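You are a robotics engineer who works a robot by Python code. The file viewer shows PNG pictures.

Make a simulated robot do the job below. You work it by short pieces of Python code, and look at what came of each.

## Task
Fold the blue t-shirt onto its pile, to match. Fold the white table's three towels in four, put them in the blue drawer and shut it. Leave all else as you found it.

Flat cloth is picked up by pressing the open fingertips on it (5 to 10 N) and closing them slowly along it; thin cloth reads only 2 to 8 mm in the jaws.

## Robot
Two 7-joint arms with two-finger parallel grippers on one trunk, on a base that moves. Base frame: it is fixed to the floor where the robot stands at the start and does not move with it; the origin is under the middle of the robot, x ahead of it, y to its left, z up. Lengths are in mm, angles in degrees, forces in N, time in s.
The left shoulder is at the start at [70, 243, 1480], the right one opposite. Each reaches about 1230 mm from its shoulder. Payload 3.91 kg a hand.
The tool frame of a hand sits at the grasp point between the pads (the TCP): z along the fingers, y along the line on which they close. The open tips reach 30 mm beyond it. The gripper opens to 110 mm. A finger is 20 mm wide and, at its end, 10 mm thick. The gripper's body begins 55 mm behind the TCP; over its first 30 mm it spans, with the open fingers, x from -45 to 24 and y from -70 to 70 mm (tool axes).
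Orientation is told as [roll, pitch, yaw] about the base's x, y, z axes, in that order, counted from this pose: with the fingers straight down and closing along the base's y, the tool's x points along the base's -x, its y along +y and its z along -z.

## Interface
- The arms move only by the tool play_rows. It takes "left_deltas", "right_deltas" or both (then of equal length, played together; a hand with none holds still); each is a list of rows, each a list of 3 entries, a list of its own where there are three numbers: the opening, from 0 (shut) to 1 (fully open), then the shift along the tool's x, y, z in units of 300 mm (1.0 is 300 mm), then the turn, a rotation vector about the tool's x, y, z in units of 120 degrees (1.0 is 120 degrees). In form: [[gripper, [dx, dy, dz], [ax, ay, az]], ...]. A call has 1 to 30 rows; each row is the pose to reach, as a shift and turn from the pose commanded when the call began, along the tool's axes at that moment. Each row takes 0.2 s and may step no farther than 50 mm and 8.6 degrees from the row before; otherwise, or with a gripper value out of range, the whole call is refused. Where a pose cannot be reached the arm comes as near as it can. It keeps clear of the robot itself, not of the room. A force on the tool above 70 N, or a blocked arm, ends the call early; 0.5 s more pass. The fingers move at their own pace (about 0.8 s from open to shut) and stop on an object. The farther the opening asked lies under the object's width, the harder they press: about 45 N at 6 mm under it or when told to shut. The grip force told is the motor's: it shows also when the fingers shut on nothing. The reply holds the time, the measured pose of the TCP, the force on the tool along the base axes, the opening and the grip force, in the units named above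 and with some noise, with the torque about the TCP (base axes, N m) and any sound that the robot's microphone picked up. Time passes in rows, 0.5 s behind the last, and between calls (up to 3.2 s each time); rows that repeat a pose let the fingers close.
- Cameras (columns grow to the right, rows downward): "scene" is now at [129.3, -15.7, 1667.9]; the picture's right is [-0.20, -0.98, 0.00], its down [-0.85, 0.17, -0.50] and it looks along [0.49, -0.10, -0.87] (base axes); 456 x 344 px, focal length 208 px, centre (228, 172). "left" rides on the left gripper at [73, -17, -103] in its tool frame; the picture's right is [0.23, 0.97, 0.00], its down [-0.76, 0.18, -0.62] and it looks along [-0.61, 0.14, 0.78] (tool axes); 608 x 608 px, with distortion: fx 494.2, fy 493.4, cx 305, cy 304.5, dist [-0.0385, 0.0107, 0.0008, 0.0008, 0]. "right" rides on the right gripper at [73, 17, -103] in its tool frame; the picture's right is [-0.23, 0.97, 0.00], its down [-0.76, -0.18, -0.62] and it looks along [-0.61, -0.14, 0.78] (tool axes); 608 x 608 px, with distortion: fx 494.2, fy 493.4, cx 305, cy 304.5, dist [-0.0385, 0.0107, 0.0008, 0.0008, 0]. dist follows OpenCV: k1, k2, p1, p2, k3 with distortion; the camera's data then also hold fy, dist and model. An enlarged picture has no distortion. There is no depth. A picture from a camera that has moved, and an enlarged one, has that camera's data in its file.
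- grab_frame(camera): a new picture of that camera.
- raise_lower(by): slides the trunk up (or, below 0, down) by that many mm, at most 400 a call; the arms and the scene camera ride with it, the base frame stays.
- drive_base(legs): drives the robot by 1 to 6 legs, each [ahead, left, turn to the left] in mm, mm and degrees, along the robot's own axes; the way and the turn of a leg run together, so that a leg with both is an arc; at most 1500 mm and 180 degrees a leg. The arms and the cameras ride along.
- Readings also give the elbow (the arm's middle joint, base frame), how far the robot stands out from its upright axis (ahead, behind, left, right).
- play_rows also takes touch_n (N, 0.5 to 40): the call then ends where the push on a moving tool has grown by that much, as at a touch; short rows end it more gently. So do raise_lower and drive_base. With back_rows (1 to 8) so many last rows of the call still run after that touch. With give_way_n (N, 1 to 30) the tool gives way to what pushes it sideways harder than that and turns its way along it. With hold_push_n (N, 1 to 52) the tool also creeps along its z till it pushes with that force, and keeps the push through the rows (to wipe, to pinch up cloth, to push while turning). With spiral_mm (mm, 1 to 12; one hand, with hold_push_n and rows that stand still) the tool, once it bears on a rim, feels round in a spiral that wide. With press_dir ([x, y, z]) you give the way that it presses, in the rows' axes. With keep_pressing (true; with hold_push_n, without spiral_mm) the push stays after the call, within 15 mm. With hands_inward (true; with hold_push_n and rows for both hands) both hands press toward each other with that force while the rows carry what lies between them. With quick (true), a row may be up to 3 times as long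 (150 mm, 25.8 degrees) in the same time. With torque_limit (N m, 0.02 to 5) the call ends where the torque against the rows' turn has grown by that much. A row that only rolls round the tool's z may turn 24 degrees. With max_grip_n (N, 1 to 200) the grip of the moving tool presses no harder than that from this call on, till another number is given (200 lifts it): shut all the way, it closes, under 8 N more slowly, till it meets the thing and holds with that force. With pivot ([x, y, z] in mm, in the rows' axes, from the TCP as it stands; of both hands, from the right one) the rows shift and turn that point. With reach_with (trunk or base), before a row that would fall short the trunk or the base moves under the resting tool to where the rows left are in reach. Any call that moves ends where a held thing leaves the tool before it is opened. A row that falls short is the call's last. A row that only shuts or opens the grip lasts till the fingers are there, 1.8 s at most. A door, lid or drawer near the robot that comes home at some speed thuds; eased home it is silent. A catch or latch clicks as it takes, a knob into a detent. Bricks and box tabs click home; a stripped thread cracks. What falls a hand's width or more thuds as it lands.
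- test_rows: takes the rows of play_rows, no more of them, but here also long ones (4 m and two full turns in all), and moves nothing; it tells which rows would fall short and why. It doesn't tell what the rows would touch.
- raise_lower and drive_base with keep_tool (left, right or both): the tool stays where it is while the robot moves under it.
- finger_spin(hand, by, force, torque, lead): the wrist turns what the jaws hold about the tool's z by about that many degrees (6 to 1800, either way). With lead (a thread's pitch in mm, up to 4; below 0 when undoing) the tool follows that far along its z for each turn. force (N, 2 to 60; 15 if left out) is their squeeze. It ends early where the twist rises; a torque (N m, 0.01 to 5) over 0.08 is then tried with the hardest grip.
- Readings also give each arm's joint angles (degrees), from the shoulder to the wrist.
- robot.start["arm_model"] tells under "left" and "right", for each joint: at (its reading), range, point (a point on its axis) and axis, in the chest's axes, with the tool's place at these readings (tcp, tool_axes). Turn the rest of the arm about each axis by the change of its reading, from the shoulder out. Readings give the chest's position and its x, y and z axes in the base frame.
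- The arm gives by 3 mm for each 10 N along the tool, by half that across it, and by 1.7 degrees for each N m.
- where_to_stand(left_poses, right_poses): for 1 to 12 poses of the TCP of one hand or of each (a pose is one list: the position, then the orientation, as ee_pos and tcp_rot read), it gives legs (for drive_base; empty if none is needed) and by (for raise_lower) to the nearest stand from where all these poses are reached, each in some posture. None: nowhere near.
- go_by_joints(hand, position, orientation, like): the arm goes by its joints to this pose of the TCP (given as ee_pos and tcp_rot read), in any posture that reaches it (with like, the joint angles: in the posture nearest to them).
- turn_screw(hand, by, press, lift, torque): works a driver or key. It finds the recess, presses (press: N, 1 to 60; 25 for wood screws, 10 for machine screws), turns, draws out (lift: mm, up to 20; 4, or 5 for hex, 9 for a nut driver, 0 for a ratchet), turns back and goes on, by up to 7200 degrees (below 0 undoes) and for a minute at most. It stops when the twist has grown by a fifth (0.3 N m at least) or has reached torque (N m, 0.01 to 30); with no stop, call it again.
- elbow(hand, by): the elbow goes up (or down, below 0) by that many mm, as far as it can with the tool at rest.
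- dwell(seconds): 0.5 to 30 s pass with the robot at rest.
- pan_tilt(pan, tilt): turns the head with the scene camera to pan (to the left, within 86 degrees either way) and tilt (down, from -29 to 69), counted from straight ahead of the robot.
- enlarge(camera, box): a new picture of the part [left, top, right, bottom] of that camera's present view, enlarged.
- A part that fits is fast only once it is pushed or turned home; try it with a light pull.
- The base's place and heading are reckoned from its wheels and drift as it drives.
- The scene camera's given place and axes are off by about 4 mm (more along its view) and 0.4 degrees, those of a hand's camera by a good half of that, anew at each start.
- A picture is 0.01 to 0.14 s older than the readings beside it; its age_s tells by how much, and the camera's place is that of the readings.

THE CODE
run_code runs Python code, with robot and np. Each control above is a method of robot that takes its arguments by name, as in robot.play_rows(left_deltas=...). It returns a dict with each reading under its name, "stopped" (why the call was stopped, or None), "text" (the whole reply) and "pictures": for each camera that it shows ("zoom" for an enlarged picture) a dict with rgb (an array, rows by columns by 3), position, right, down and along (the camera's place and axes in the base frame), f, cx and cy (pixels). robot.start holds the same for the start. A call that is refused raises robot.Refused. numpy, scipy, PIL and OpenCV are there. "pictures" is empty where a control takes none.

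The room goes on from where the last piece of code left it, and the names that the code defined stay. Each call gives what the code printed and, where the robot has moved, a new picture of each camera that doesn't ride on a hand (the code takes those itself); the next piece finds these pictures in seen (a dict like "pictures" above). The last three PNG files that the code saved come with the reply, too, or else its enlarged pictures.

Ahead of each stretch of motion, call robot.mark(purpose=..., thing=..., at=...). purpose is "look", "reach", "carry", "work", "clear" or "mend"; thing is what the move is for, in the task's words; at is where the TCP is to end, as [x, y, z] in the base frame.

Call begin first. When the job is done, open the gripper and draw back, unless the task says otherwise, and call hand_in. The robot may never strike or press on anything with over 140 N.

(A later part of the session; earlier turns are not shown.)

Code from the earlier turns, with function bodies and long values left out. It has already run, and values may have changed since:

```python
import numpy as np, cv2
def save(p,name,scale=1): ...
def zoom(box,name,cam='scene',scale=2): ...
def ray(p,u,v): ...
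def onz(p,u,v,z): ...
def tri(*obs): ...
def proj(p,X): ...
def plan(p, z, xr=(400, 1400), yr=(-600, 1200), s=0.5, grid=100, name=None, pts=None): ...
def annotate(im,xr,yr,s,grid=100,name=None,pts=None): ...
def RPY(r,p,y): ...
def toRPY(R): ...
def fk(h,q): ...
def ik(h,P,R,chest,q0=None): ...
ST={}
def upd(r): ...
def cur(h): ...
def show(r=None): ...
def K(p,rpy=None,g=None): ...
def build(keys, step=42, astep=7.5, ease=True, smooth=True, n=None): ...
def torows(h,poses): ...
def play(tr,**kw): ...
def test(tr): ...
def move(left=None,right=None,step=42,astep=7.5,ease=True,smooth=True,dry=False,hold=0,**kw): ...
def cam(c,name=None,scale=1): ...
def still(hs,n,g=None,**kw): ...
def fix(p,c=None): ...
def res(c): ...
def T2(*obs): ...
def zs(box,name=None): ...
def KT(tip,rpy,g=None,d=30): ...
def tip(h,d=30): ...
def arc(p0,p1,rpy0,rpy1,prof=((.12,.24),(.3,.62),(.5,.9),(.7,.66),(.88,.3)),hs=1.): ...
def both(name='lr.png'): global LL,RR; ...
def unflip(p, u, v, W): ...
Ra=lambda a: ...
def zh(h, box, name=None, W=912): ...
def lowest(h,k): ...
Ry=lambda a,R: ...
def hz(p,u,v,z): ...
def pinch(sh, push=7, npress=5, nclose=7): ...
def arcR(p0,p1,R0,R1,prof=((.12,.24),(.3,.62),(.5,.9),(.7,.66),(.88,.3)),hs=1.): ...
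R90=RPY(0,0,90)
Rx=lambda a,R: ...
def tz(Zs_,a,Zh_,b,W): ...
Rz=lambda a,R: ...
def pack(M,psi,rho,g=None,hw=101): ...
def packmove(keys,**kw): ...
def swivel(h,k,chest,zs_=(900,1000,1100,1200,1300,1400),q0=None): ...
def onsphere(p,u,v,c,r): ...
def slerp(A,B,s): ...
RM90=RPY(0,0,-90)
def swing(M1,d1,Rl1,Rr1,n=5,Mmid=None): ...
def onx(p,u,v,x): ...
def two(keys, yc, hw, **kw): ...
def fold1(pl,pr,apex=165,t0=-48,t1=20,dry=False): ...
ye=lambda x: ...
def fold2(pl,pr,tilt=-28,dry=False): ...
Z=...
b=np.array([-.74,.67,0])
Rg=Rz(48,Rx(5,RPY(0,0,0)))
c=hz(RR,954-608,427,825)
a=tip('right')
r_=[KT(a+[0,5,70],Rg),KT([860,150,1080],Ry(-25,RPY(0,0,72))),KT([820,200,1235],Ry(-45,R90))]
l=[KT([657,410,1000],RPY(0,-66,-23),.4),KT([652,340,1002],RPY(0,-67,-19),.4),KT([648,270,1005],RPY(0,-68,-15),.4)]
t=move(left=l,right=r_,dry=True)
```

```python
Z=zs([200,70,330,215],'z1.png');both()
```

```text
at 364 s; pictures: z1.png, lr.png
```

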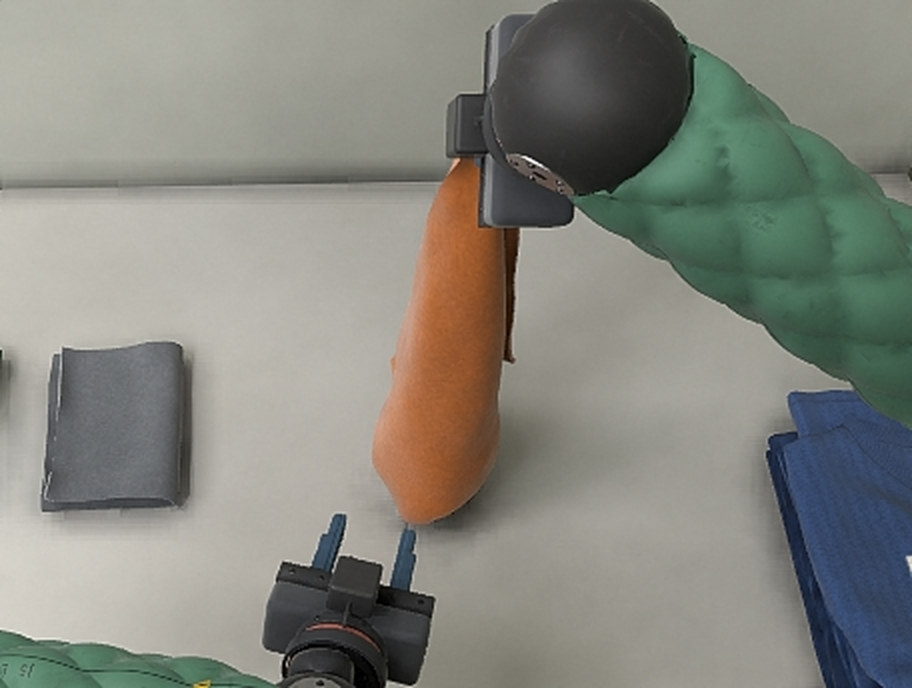

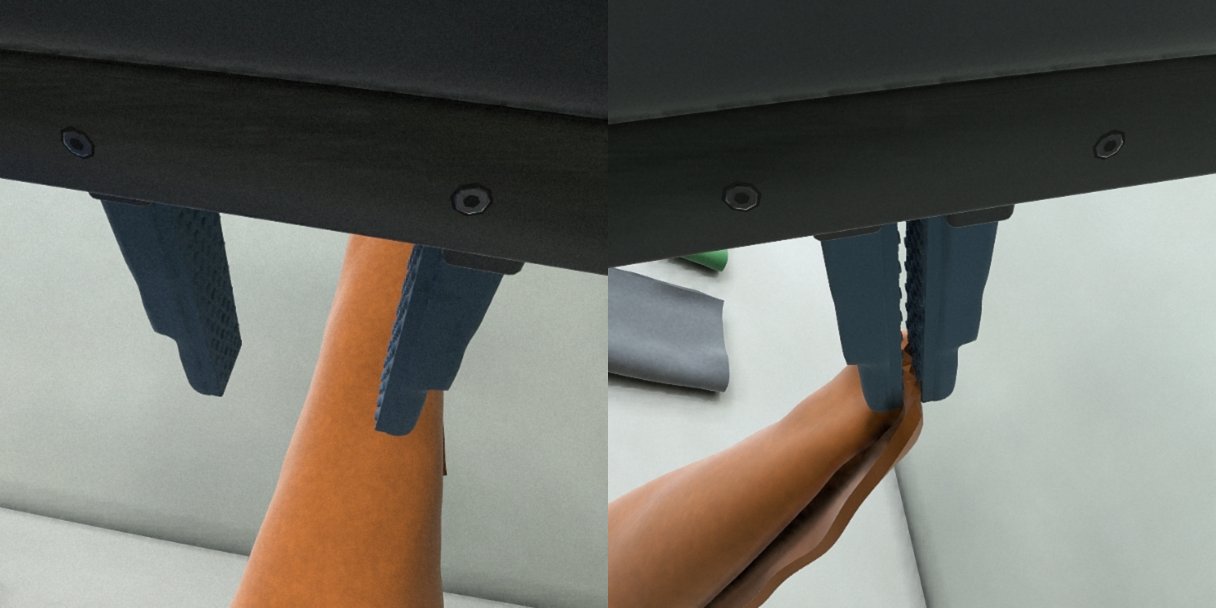

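```python
C,e=tri((Z,511/2,362/2),unflip(LL,445,475,608));print(C,e,np.linalg.norm(C-tip('right')),tip('right'))
Zc=zs([238,115,290,185],'z1.png');ZR=zh('right',[40,300,348,608],'z2.png');ZL=zh('left',[380,370,520,520],'z3.png',600)
```

```text
[830.1 133.8 986.9] [2.6, 2.6] 254.21143286887872 [ 819.30210226  197.83799176 1232.67630809]
at 368 s; pictures: z1.png, z2.png, z3.png
```

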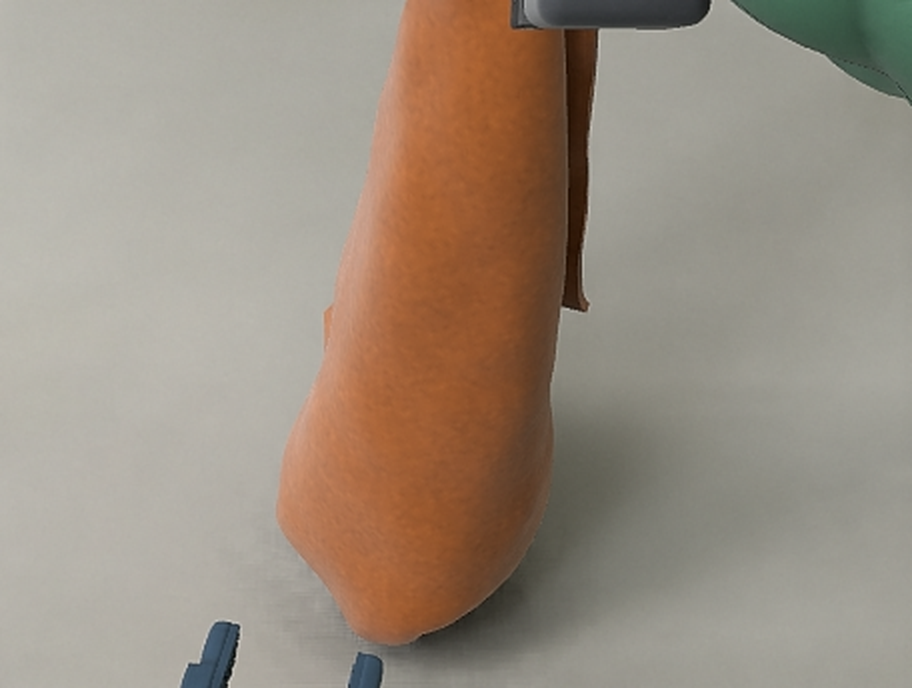

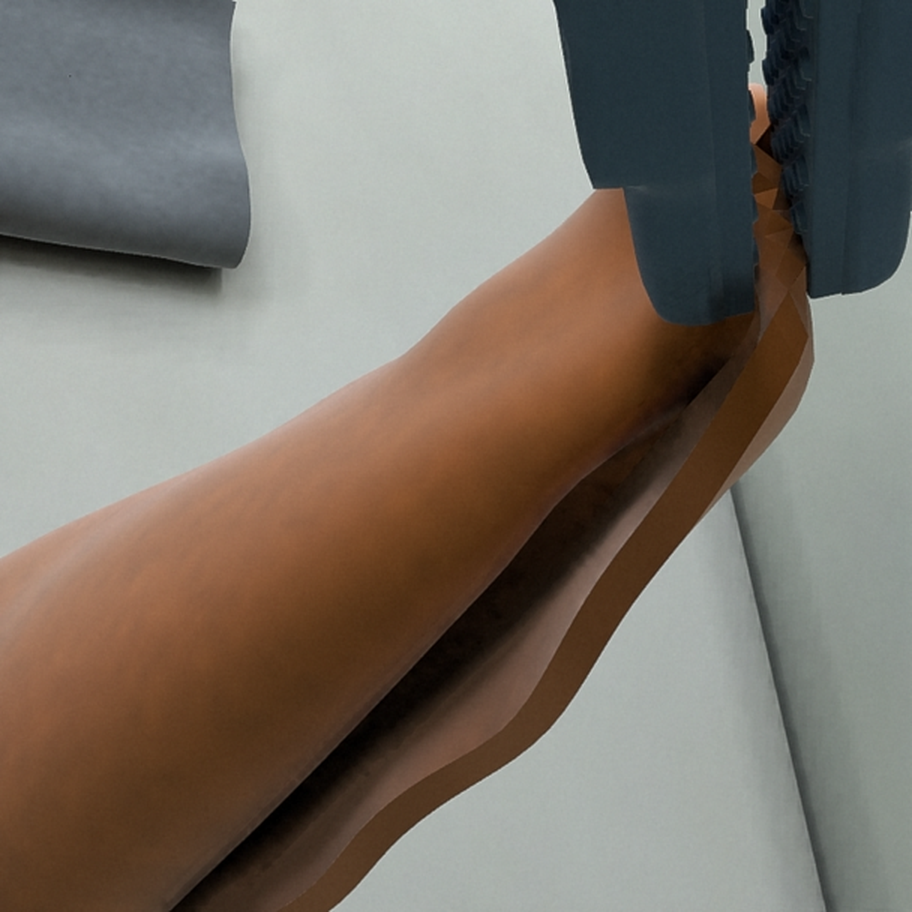

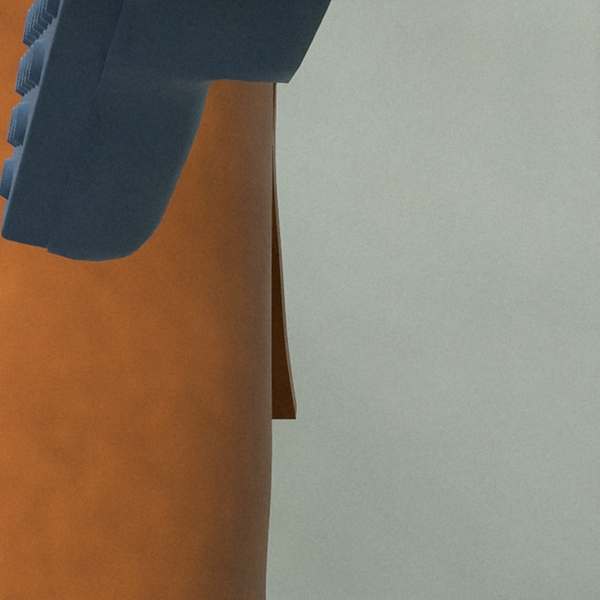

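```python
robot.mark(purpose='carry',thing='orange towel',at=[810,200,1300])
r_=[KT([830,200,1280],Ry(-45,RPY(0,0,30))),KT([835,200,1280],Ry(-45,RPY(0,0,-25)))]
l=[KT([648,280,1030],RPY(0,-68,-18),.4),KT([650,285,1050],RPY(0,-68,-20),.4)]
t=move(left=l,right=r_,dry=True)
if 'every row' in t['text']:
    move(left=l,right=r_,step=34);print(ST['stands out'])
    upd(robot.dwell(seconds=1.0))
    Z=zs([215,80,315,195],'z1.png');both()
```

```text
17 rows: every row is in reach
left [623.4, 295.4, 1060.7] [-0.2, -68.1, -19.6] F [0.1, -0.8, -1.1] w 43.8 g 0.1 elb [519.0, 850.0, 1125.0] q [41.5, 33.4, -96.7, 133.7, -29.9, -83.1, 82.3]
right [813.7, 201.6, 1301.9] [23.2, -40.4, -33.1] F [0.3, 0.8, -0.8] w 4.2 g 9.4 elb [469.0, 41.0, 1008.0] q [25.1, 7.2, -18.1, 134.6, 0.3, -112.4, 44.2]
  > left joints allow a turn about the tool's z of: [310.0, -160.0]
  > right joints allow a turn about the tool's z of: [40.0, -320.0]
  > robot x, y, heading: [139.8, 343.8, 0.1]
[700.0, 270.0, 590.0, 380.0]
at 374 s; pictures: scene, z1.png, lr.png
```

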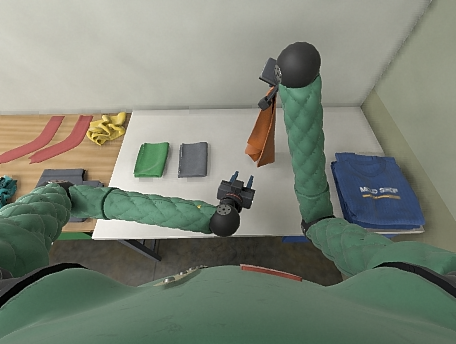

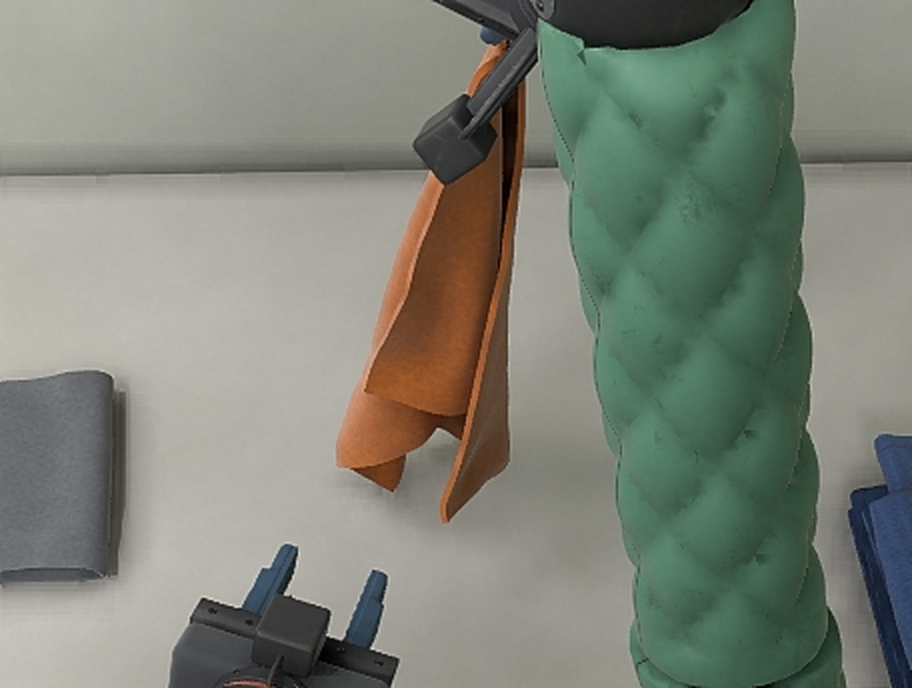

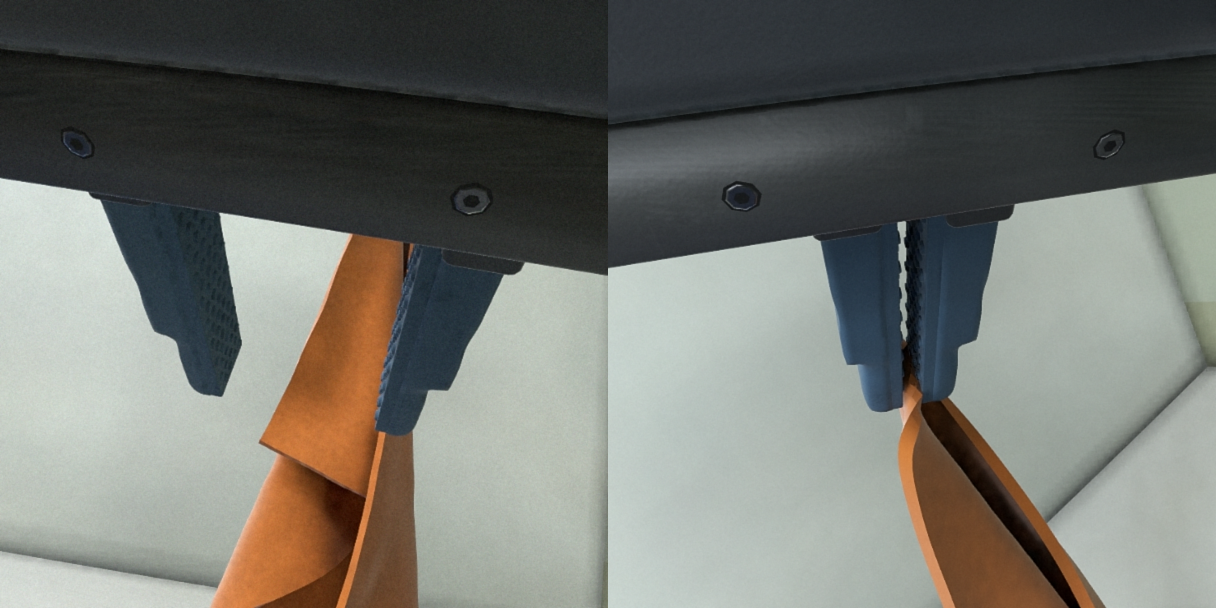

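```python
Zc=zs([240,120,290,175],'z1.png');ZL=zh('left',[200,360,420,580],'z2.png')
C,e=tri((Z,365/2,390/2),unflip(LL,259,442,608));print(C,e,np.linalg.norm(C-tip('right')))
```

```text
[ 805.2  261.7 1028.5] [5.3, 5.3] 261.19160063388034
at 377 s; pictures: z1.png, z2.png
```

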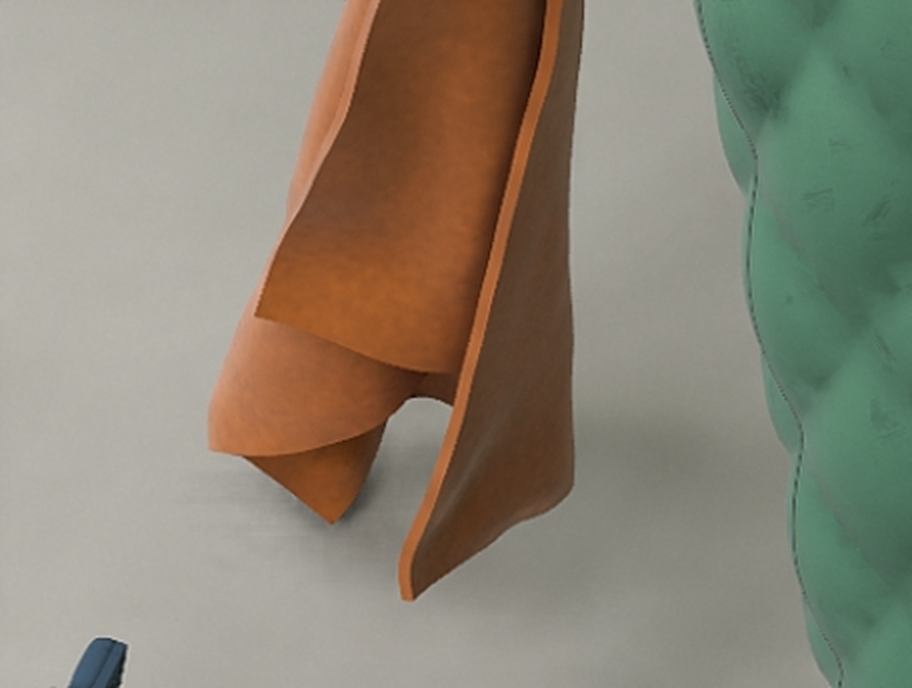

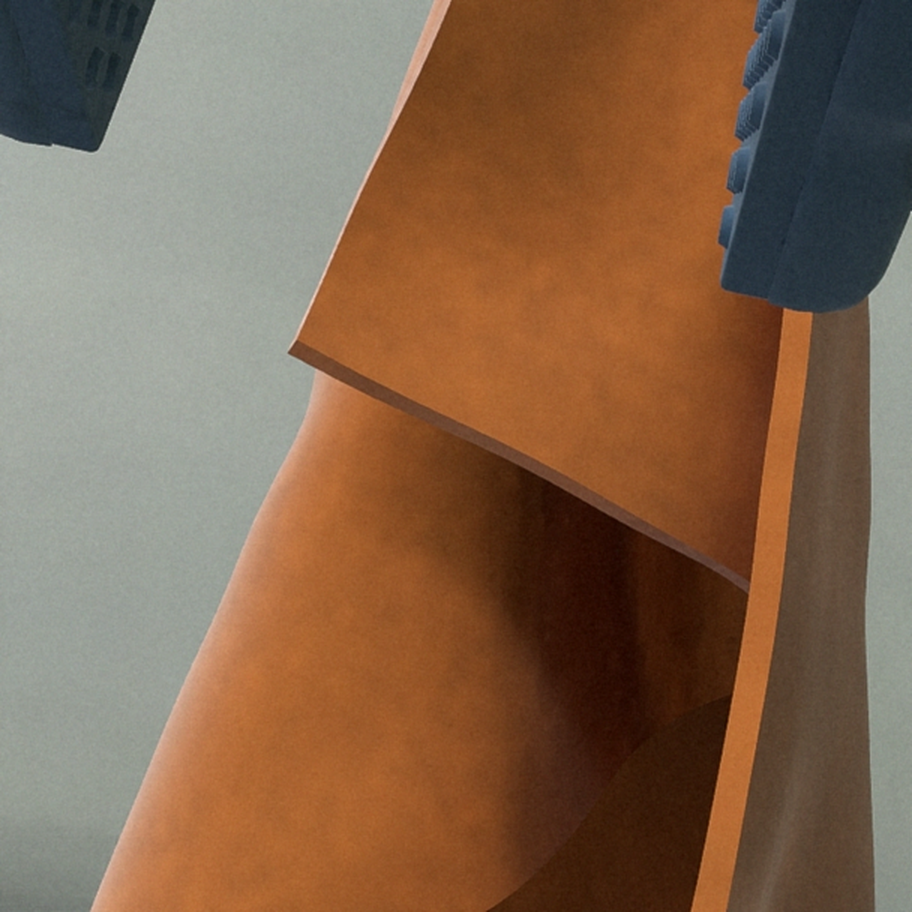

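```python
Zc2=zs([240,120,290,175],'z1.png');ZL2=zh('left',[200,360,420,580],'z2.png')
print(np.abs(Zc2['rgb'].astype(int)-Zc['rgb']).mean(),np.abs(ZL2['rgb'].astype(int)-ZL['rgb']).mean())
```

```text
7.834011202910377 17.146327475761773
at 378 s; pictures: z1.png, z2.png
```

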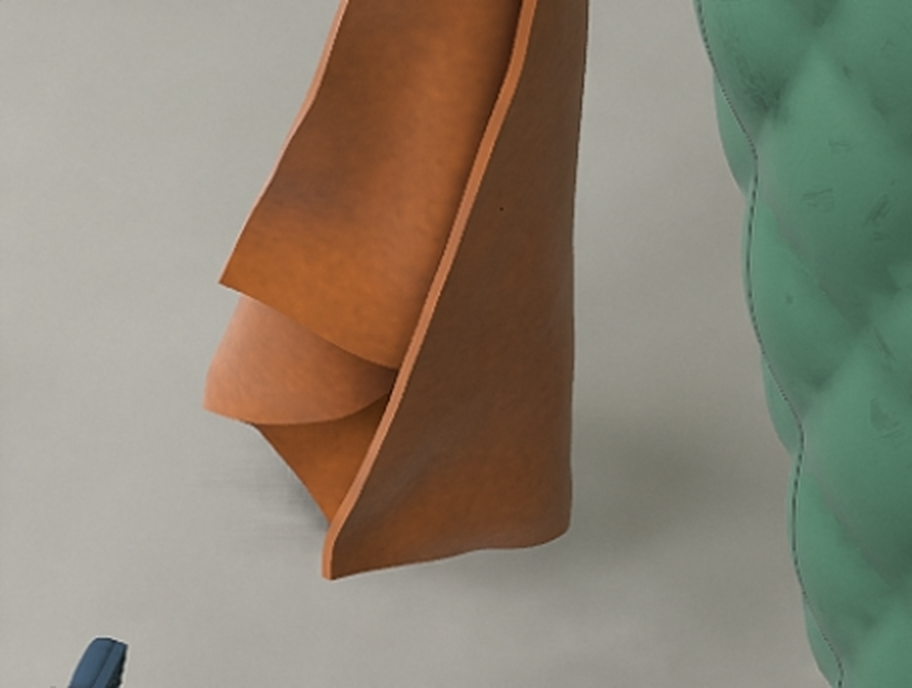

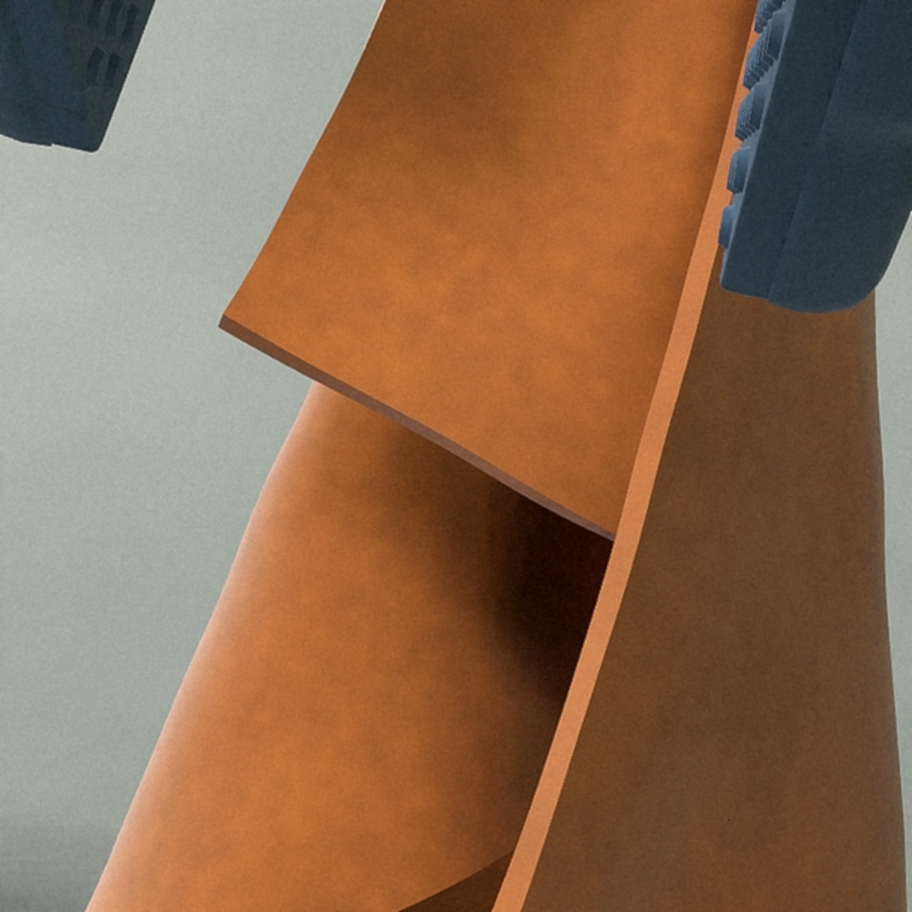

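```python
robot.mark(purpose='reach',thing='orange towel',at=[750,340,1005])
r_=[KT([835,200,1232],Ry(-45,RPY(0,0,-15)))]
l=[KT([745,335,1003],RPY(0,-68,-48),.4)]
t=move(left=l,right=r_,dry=True)
if 'every row' in t['text']:
    move(left=l,right=r_,step=25)
    upd(robot.dwell(seconds=1.5))
```

```text
5 rows: every row is in reach
left [726.0, 356.5, 1015.0] [-0.1, -68.2, -47.8] F [-0.6, -0.9, -1.5] w 43.8 g 0.1 elb [522.0, 956.0, 1242.0] q [53.8, 47.4, -100.1, 123.3, -25.5, -35.0, 84.8]
right [813.0, 199.5, 1252.2] [14.2, -42.8, -20.7] F [0.5, 0.6, -0.6] w 4.2 g 10.0 elb [434.0, 1.0, 996.0] q [21.2, 11.7, -20.6, 133.7, 1.8, -107.4, 39.1]
  > left joints allow a turn about the tool's z of: [300.0, -210.0]
  > right joints allow a turn about the tool's z of: [50.0, -310.0]
  > robot x, y, heading: [139.8, 343.9, 0.1]
at 382 s; pictures: scene
```

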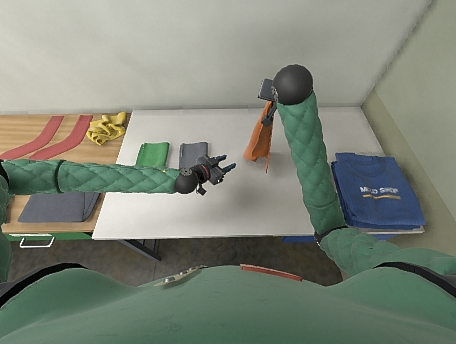

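```python
Zc=zs([232,125,292,180],'z1.png');both()
```

```text
at 382 s; pictures: z1.png, lr.png
```

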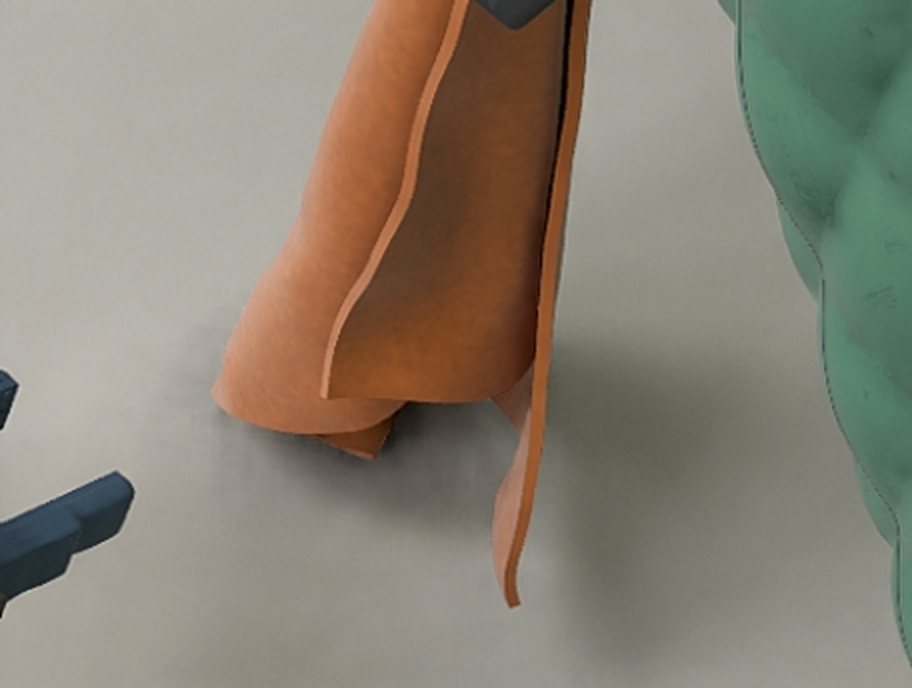

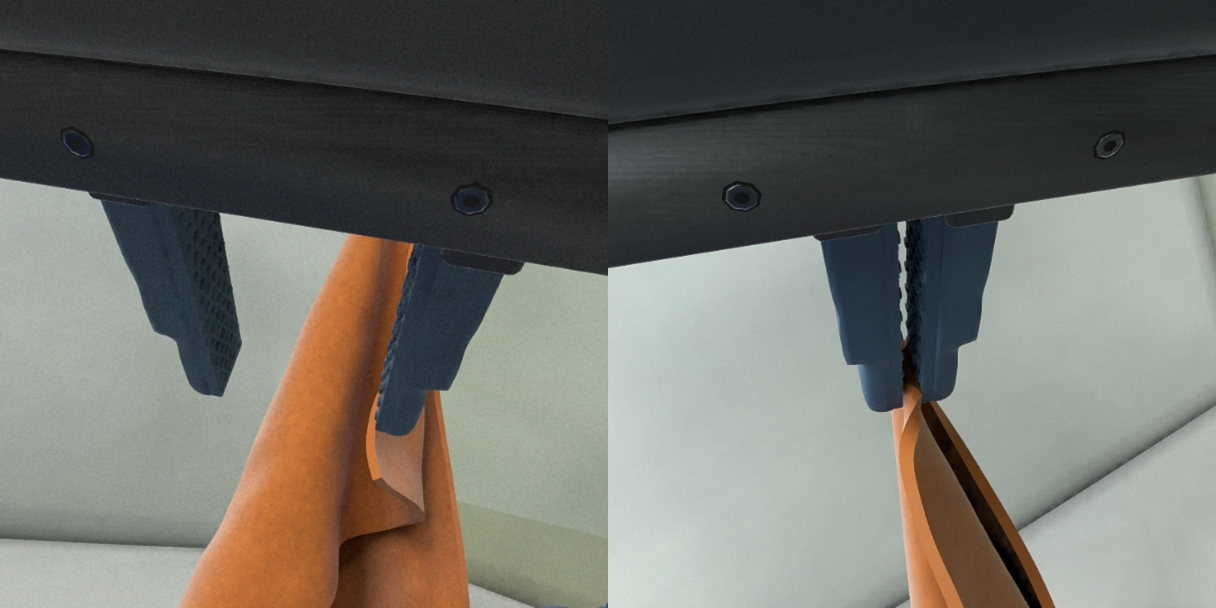

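```python
C,e=tri((Zc,324/2,397/2),unflip(LL,377,479,608));N,e2=tri((Zc,490/2,401/2),unflip(LL,421,516,608));print(C,e,N,e2,np.linalg.norm(C-tip('right')))
cam('scene');Zc2=zs([232,125,292,180],'z1.png');both()
```

```text
[781.7 247.  979.3] [1.0, 1.0] [792.7 189.1 963.5] [0.1, 0.1] 261.8364103808163
at 382 s; pictures: z1.png, lr.png
```

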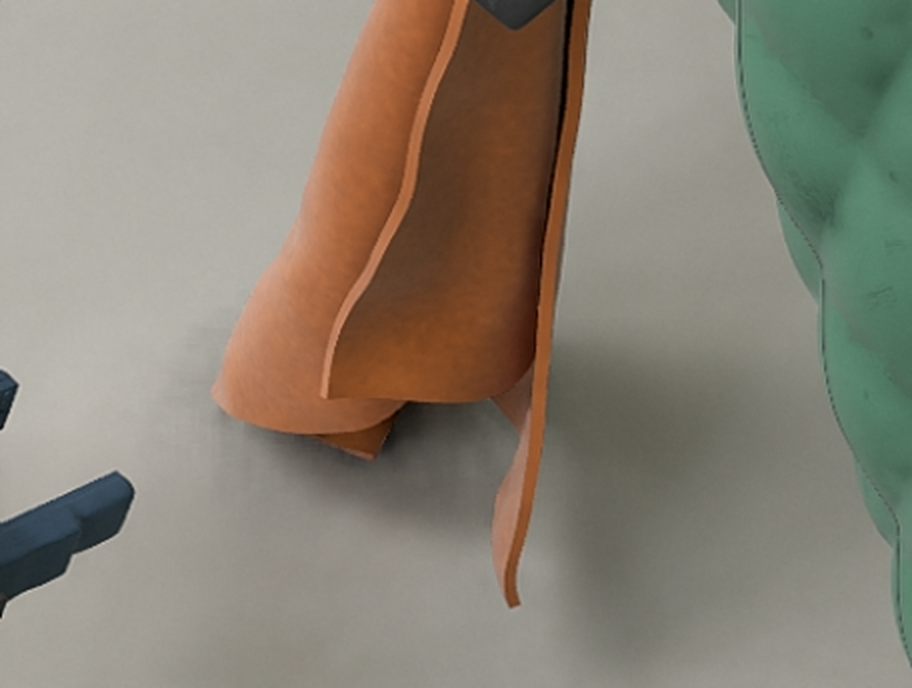

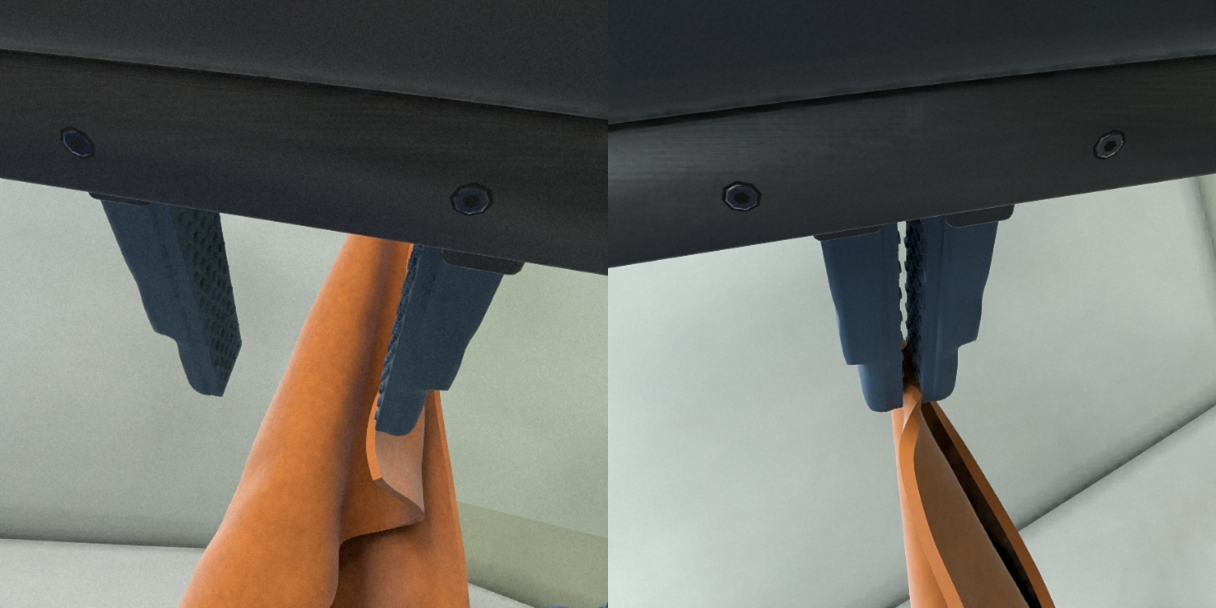

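```python
n=np.array([.27,-.93,-.26]);n/=np.linalg.norm(n);ev=tip('right')-C;ev-=n*(ev@n);ev/=np.linalg.norm(ev)
Rc=RPY(0,-70,-68);G=C+25*n+12*ev+[2,0,0];print(G)
l=[KT(G-50*Rc[:,2],Rc,.36),KT(G,Rc,.34)]
t=move(left=l,dry=True)
if 'every row' in t['text']:
    move(left=l,step=22)
    still(['left'],0,g=[.2,.08,0,0]);both()
```

```text
[792.94178194 221.33455746 984.28743679]
5 rows: every row is in reach
left [782.7, 246.8, 993.8] [-0.3, -69.9, -67.7] F [-0.7, -1.3, -1.6] w 37.8 g 0.0 elb [602.0, 869.0, 1239.0] q [59.3, 35.7, -101.4, 108.2, -23.5, -12.3, 82.9]
right [813.2, 199.4, 1252.7] [14.2, -42.8, -20.7] F [0.1, 0.5, -0.4] w 4.2 g 9.4 elb [435.0, 1.0, 997.0] q [21.3, 11.7, -20.7, 133.7, 1.6, -107.5, 39.1]
  > left joints allow a turn about the tool's z of: [320.0, -230.0]
  > robot x, y, heading: [139.8, 343.8, 0.1]
left [782.7, 246.0, 994.1] [0.2, -69.9, -68.2] F [-0.5, -1.0, -1.5] w 2.9 g 29.7 elb [602.0, 868.0, 1239.0] q [59.4, 35.6, -101.5, 108.2, -23.5, -12.5, 82.7]
right [813.4, 199.4, 1252.6] [14.2, -42.8, -20.7] F [-0.2, 0.6, -0.4] w 4.2 g 10.2 elb [435.0, 1.0, 997.0] q [21.3, 11.7, -20.7, 133.7, 1.7, -107.5, 39.1]
  > left joints allow a turn about the tool's z of: [320.0, -230.0]
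  > robot x, y, heading: [139.8, 343.8, 0.1]
at 387 s; pictures: scene, lr.png
```

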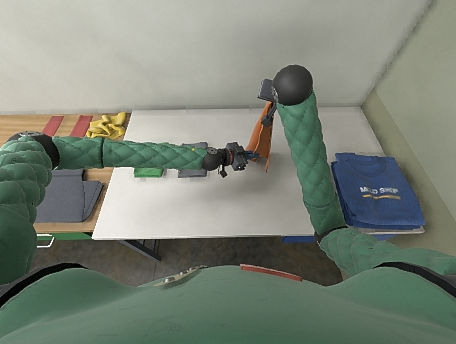

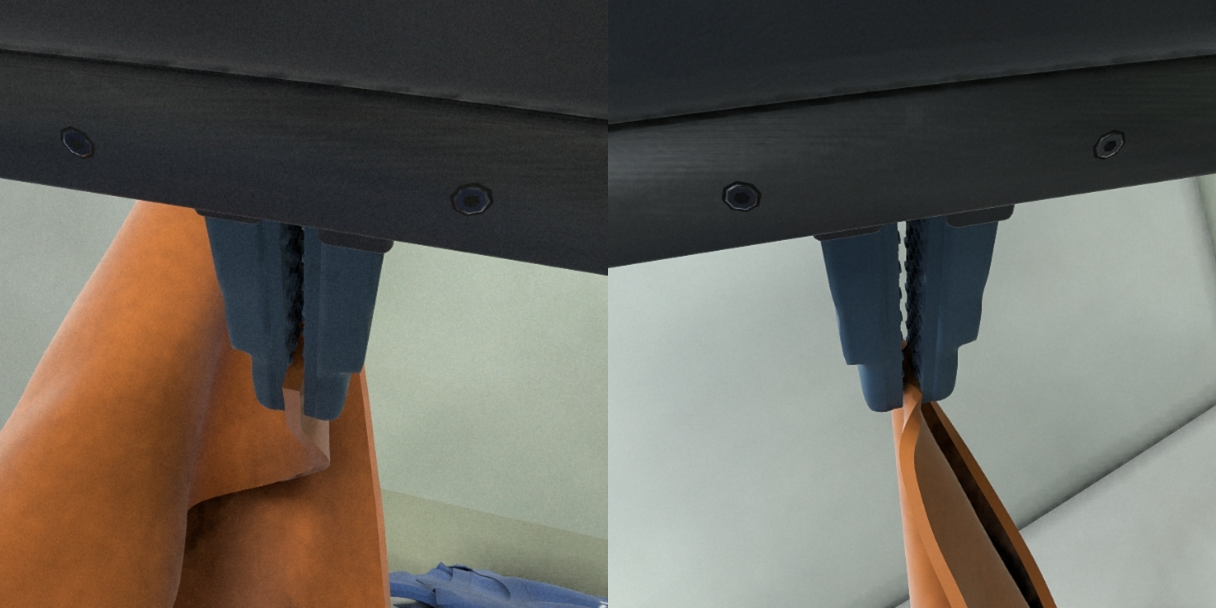

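```python
TL=RM90;TR=Rx(35,RM90)
robot.mark(purpose='work',thing='orange towel',at=[960,245,1280])
l,r_=swing([980,245,1260],[0,242,0],Ry(-40,TL),Ry(-40,TR))
t=move(left=l,right=r_,dry=True)
if 'every row' in t['text']:
    move(left=l,right=r_,step=36);print(ST['stands out'])
    both();Z=zs([170,40,350,200],'z1.png')
```

```text
13 rows: every row is in reach
left [961.3, 366.6, 1283.2] [39.9, 0.2, -90.1] F [0.3, -0.3, -0.9] w 2.9 g 30.1 elb [675.0, 779.0, 1677.0] q [115.3, 24.4, -125.8, 110.6, 57.9, -58.3, 9.9]
right [963.8, 107.6, 1278.8] [45.8, 26.1, -65.8] F [0.0, 0.1, -1.3] w 4.2 g 10.0 elb [525.0, 107.0, 1040.0] q [31.8, -1.9, 12.5, 110.9, 35.9, -106.9, 86.6]
  > left joints allow a turn about the tool's z of: [190.0, -250.0]
  > right joints allow a turn about the tool's z of: [50.0, -290.0]
  > robot x, y, heading: [139.8, 343.8, 0.1]
[850.0, 270.0, 530.0, 410.0]
at 391 s; pictures: scene, lr.png, z1.png
```

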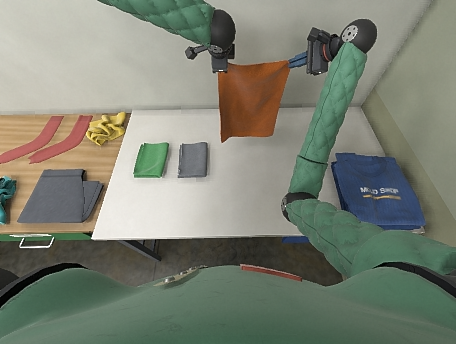

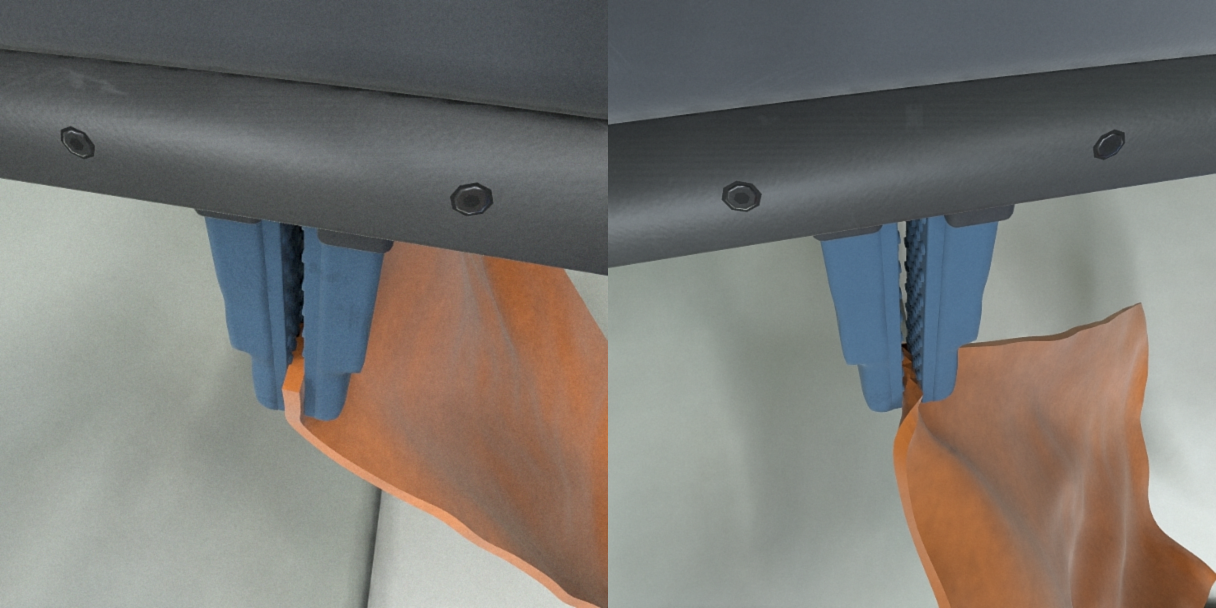

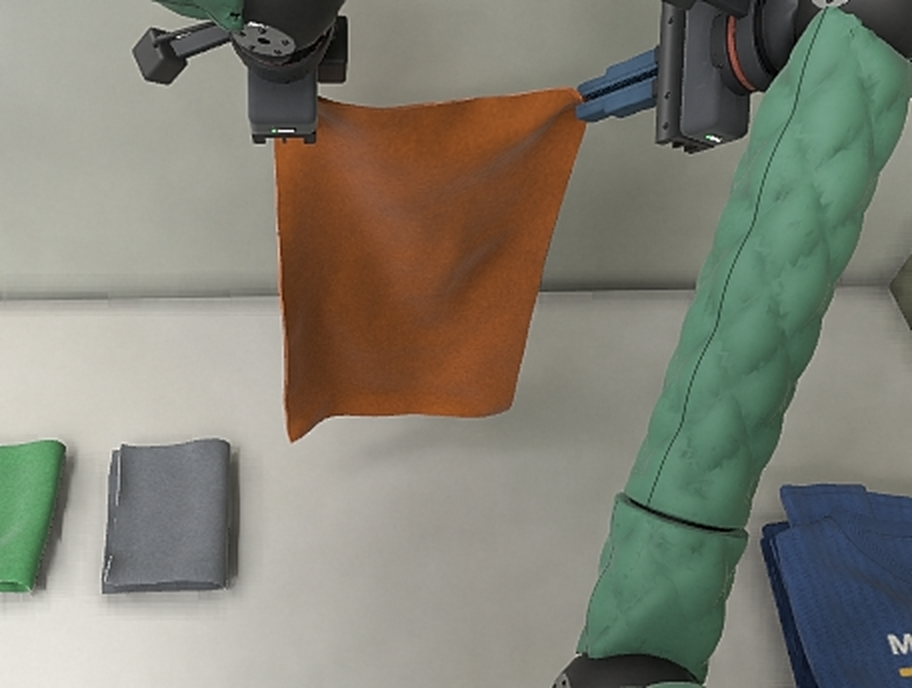

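```python
keys=[(1045,1235,-40),(1015,1180,-40),(918,1110,-40),(798,1020,-42),(696,935,-45),(615,880,-48)]
t=two(keys,238,127.5,dry=True)
if 'every row' in t['text']:
    two(keys,238,127.5,step=34);print(ST['stands out'])
    both();Z=zs([175,110,325,240],'z1.png')
    plan(Z,824,xr=(550,1100),yr=(0,520),s=1.5,grid=50,name='p0.png');
```

```text
17 rows: every row is in reach
left [592.1, 364.5, 899.1] [48.0, -0.4, -89.8] F [0.5, -1.8, -1.0] w 2.9 g 29.9 elb [634.0, 789.0, 1215.0] q [60.5, 25.6, -125.9, 123.9, -4.4, -95.8, 31.9]
right [596.5, 92.5, 897.2] [53.4, 22.7, -62.7] F [0.2, 2.2, -0.9] w 4.2 g 9.7 elb [-4.0, 119.0, 983.0] q [-26.9, -3.4, 16.2, 123.5, 54.7, -68.4, 51.4]
  > left joints allow a turn about the tool's z of: [230.0, -230.0]
  > right joints allow a turn about the tool's z of: [0.0, -360.0]
  > robot x, y, heading: [139.8, 343.8, 0.1]
[600.0, 270.0, 540.0, 430.0]
at 398 s; pictures: scene, lr.png, z1.png, p0.png
```

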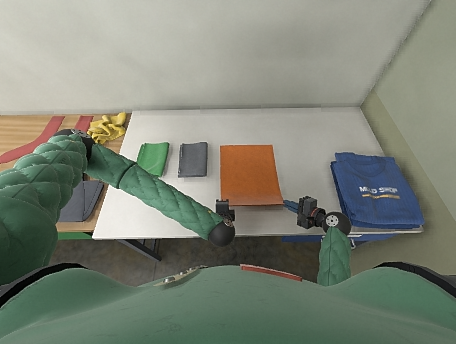

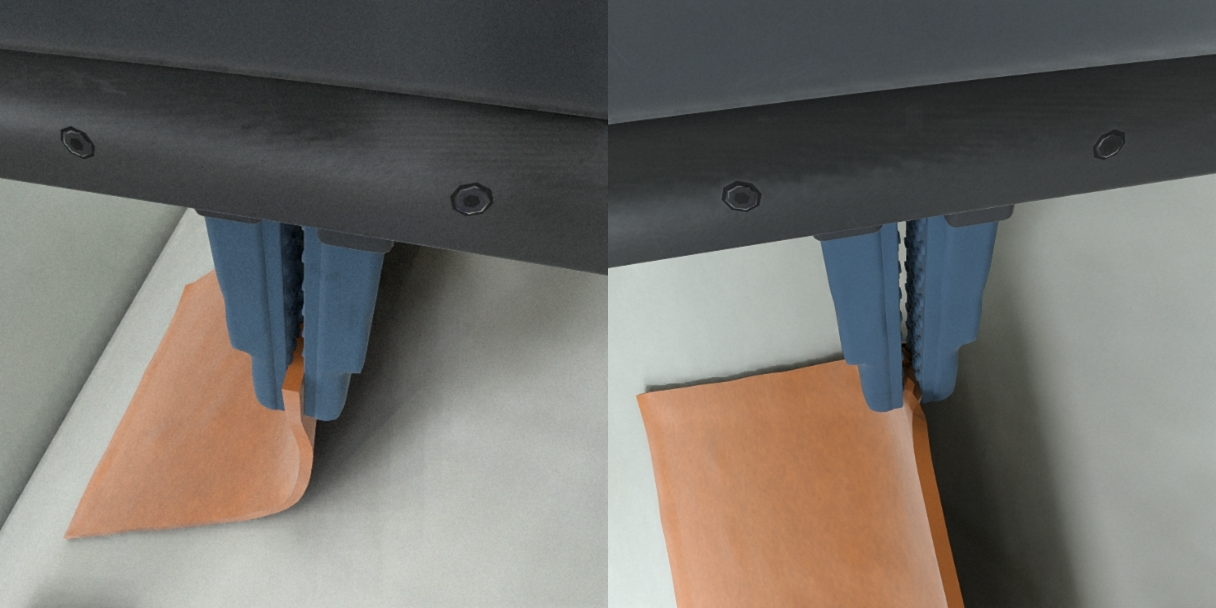

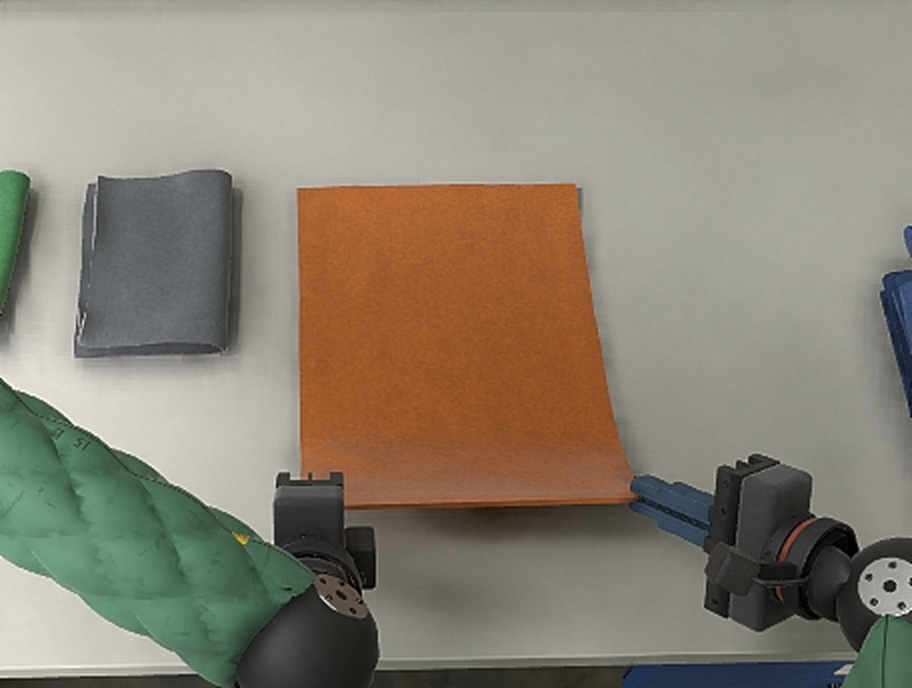

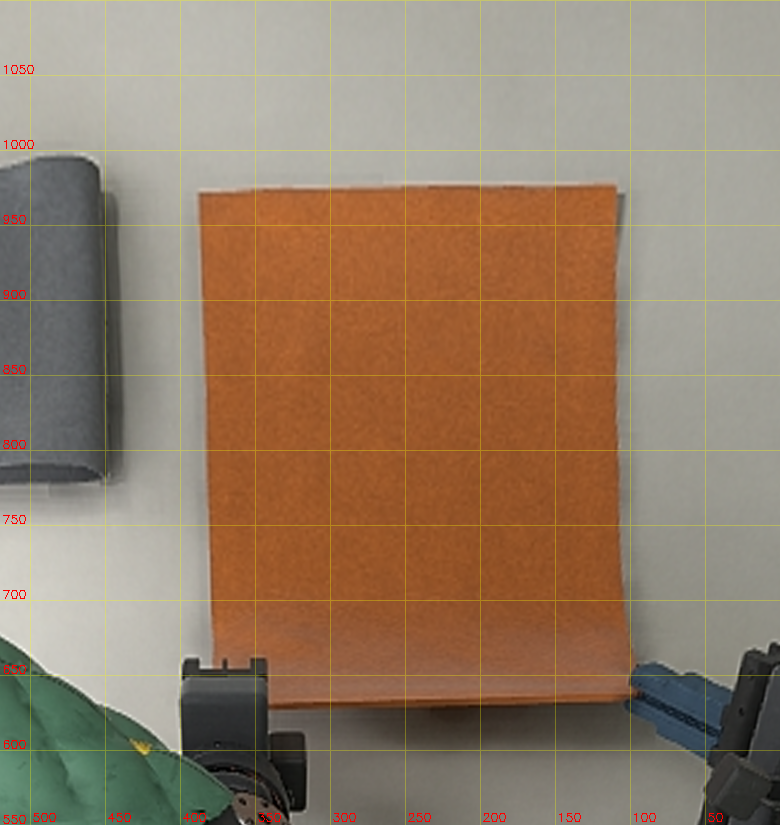

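```python
t=fold1([939,372,843],[953,120,843],dry=True)
if 'every row' in t['text']:
    fold1([939,372,843],[953,120,843]);print(ST['stands out'])
    both();Z=zs([175,110,325,240])
    plan(Z,828,xr=(700,1100),yr=(0,520),s=1.5,grid=50,name='p0.png');
```

```text
17 rows: every row is in reach
left [951.4, 369.8, 871.3] [-19.6, 0.4, -90.2] F [0.0, -0.1, -0.4] w 2.9 g 30.1 elb [698.0, 701.0, 1279.0] q [68.4, 16.4, -102.2, 63.6, 93.3, -77.6, -43.0]
right [962.9, 103.0, 866.1] [-23.7, 32.6, -103.1] F [-0.2, 0.3, -0.2] w 4.2 g 10.3 elb [506.0, -38.0, 1047.0] q [30.5, 15.5, -14.2, 63.6, 57.9, -103.5, 106.2]
  > left joints allow a turn about the tool's z of: [120.0, -220.0]
  > right joints allow a turn about the tool's z of: [70.0, -280.0]
  > robot x, y, heading: [139.8, 343.8, 0.1]
[950.0, 270.0, 450.0, 460.0]
at 402 s; pictures: scene, lr.png, p0.png
```

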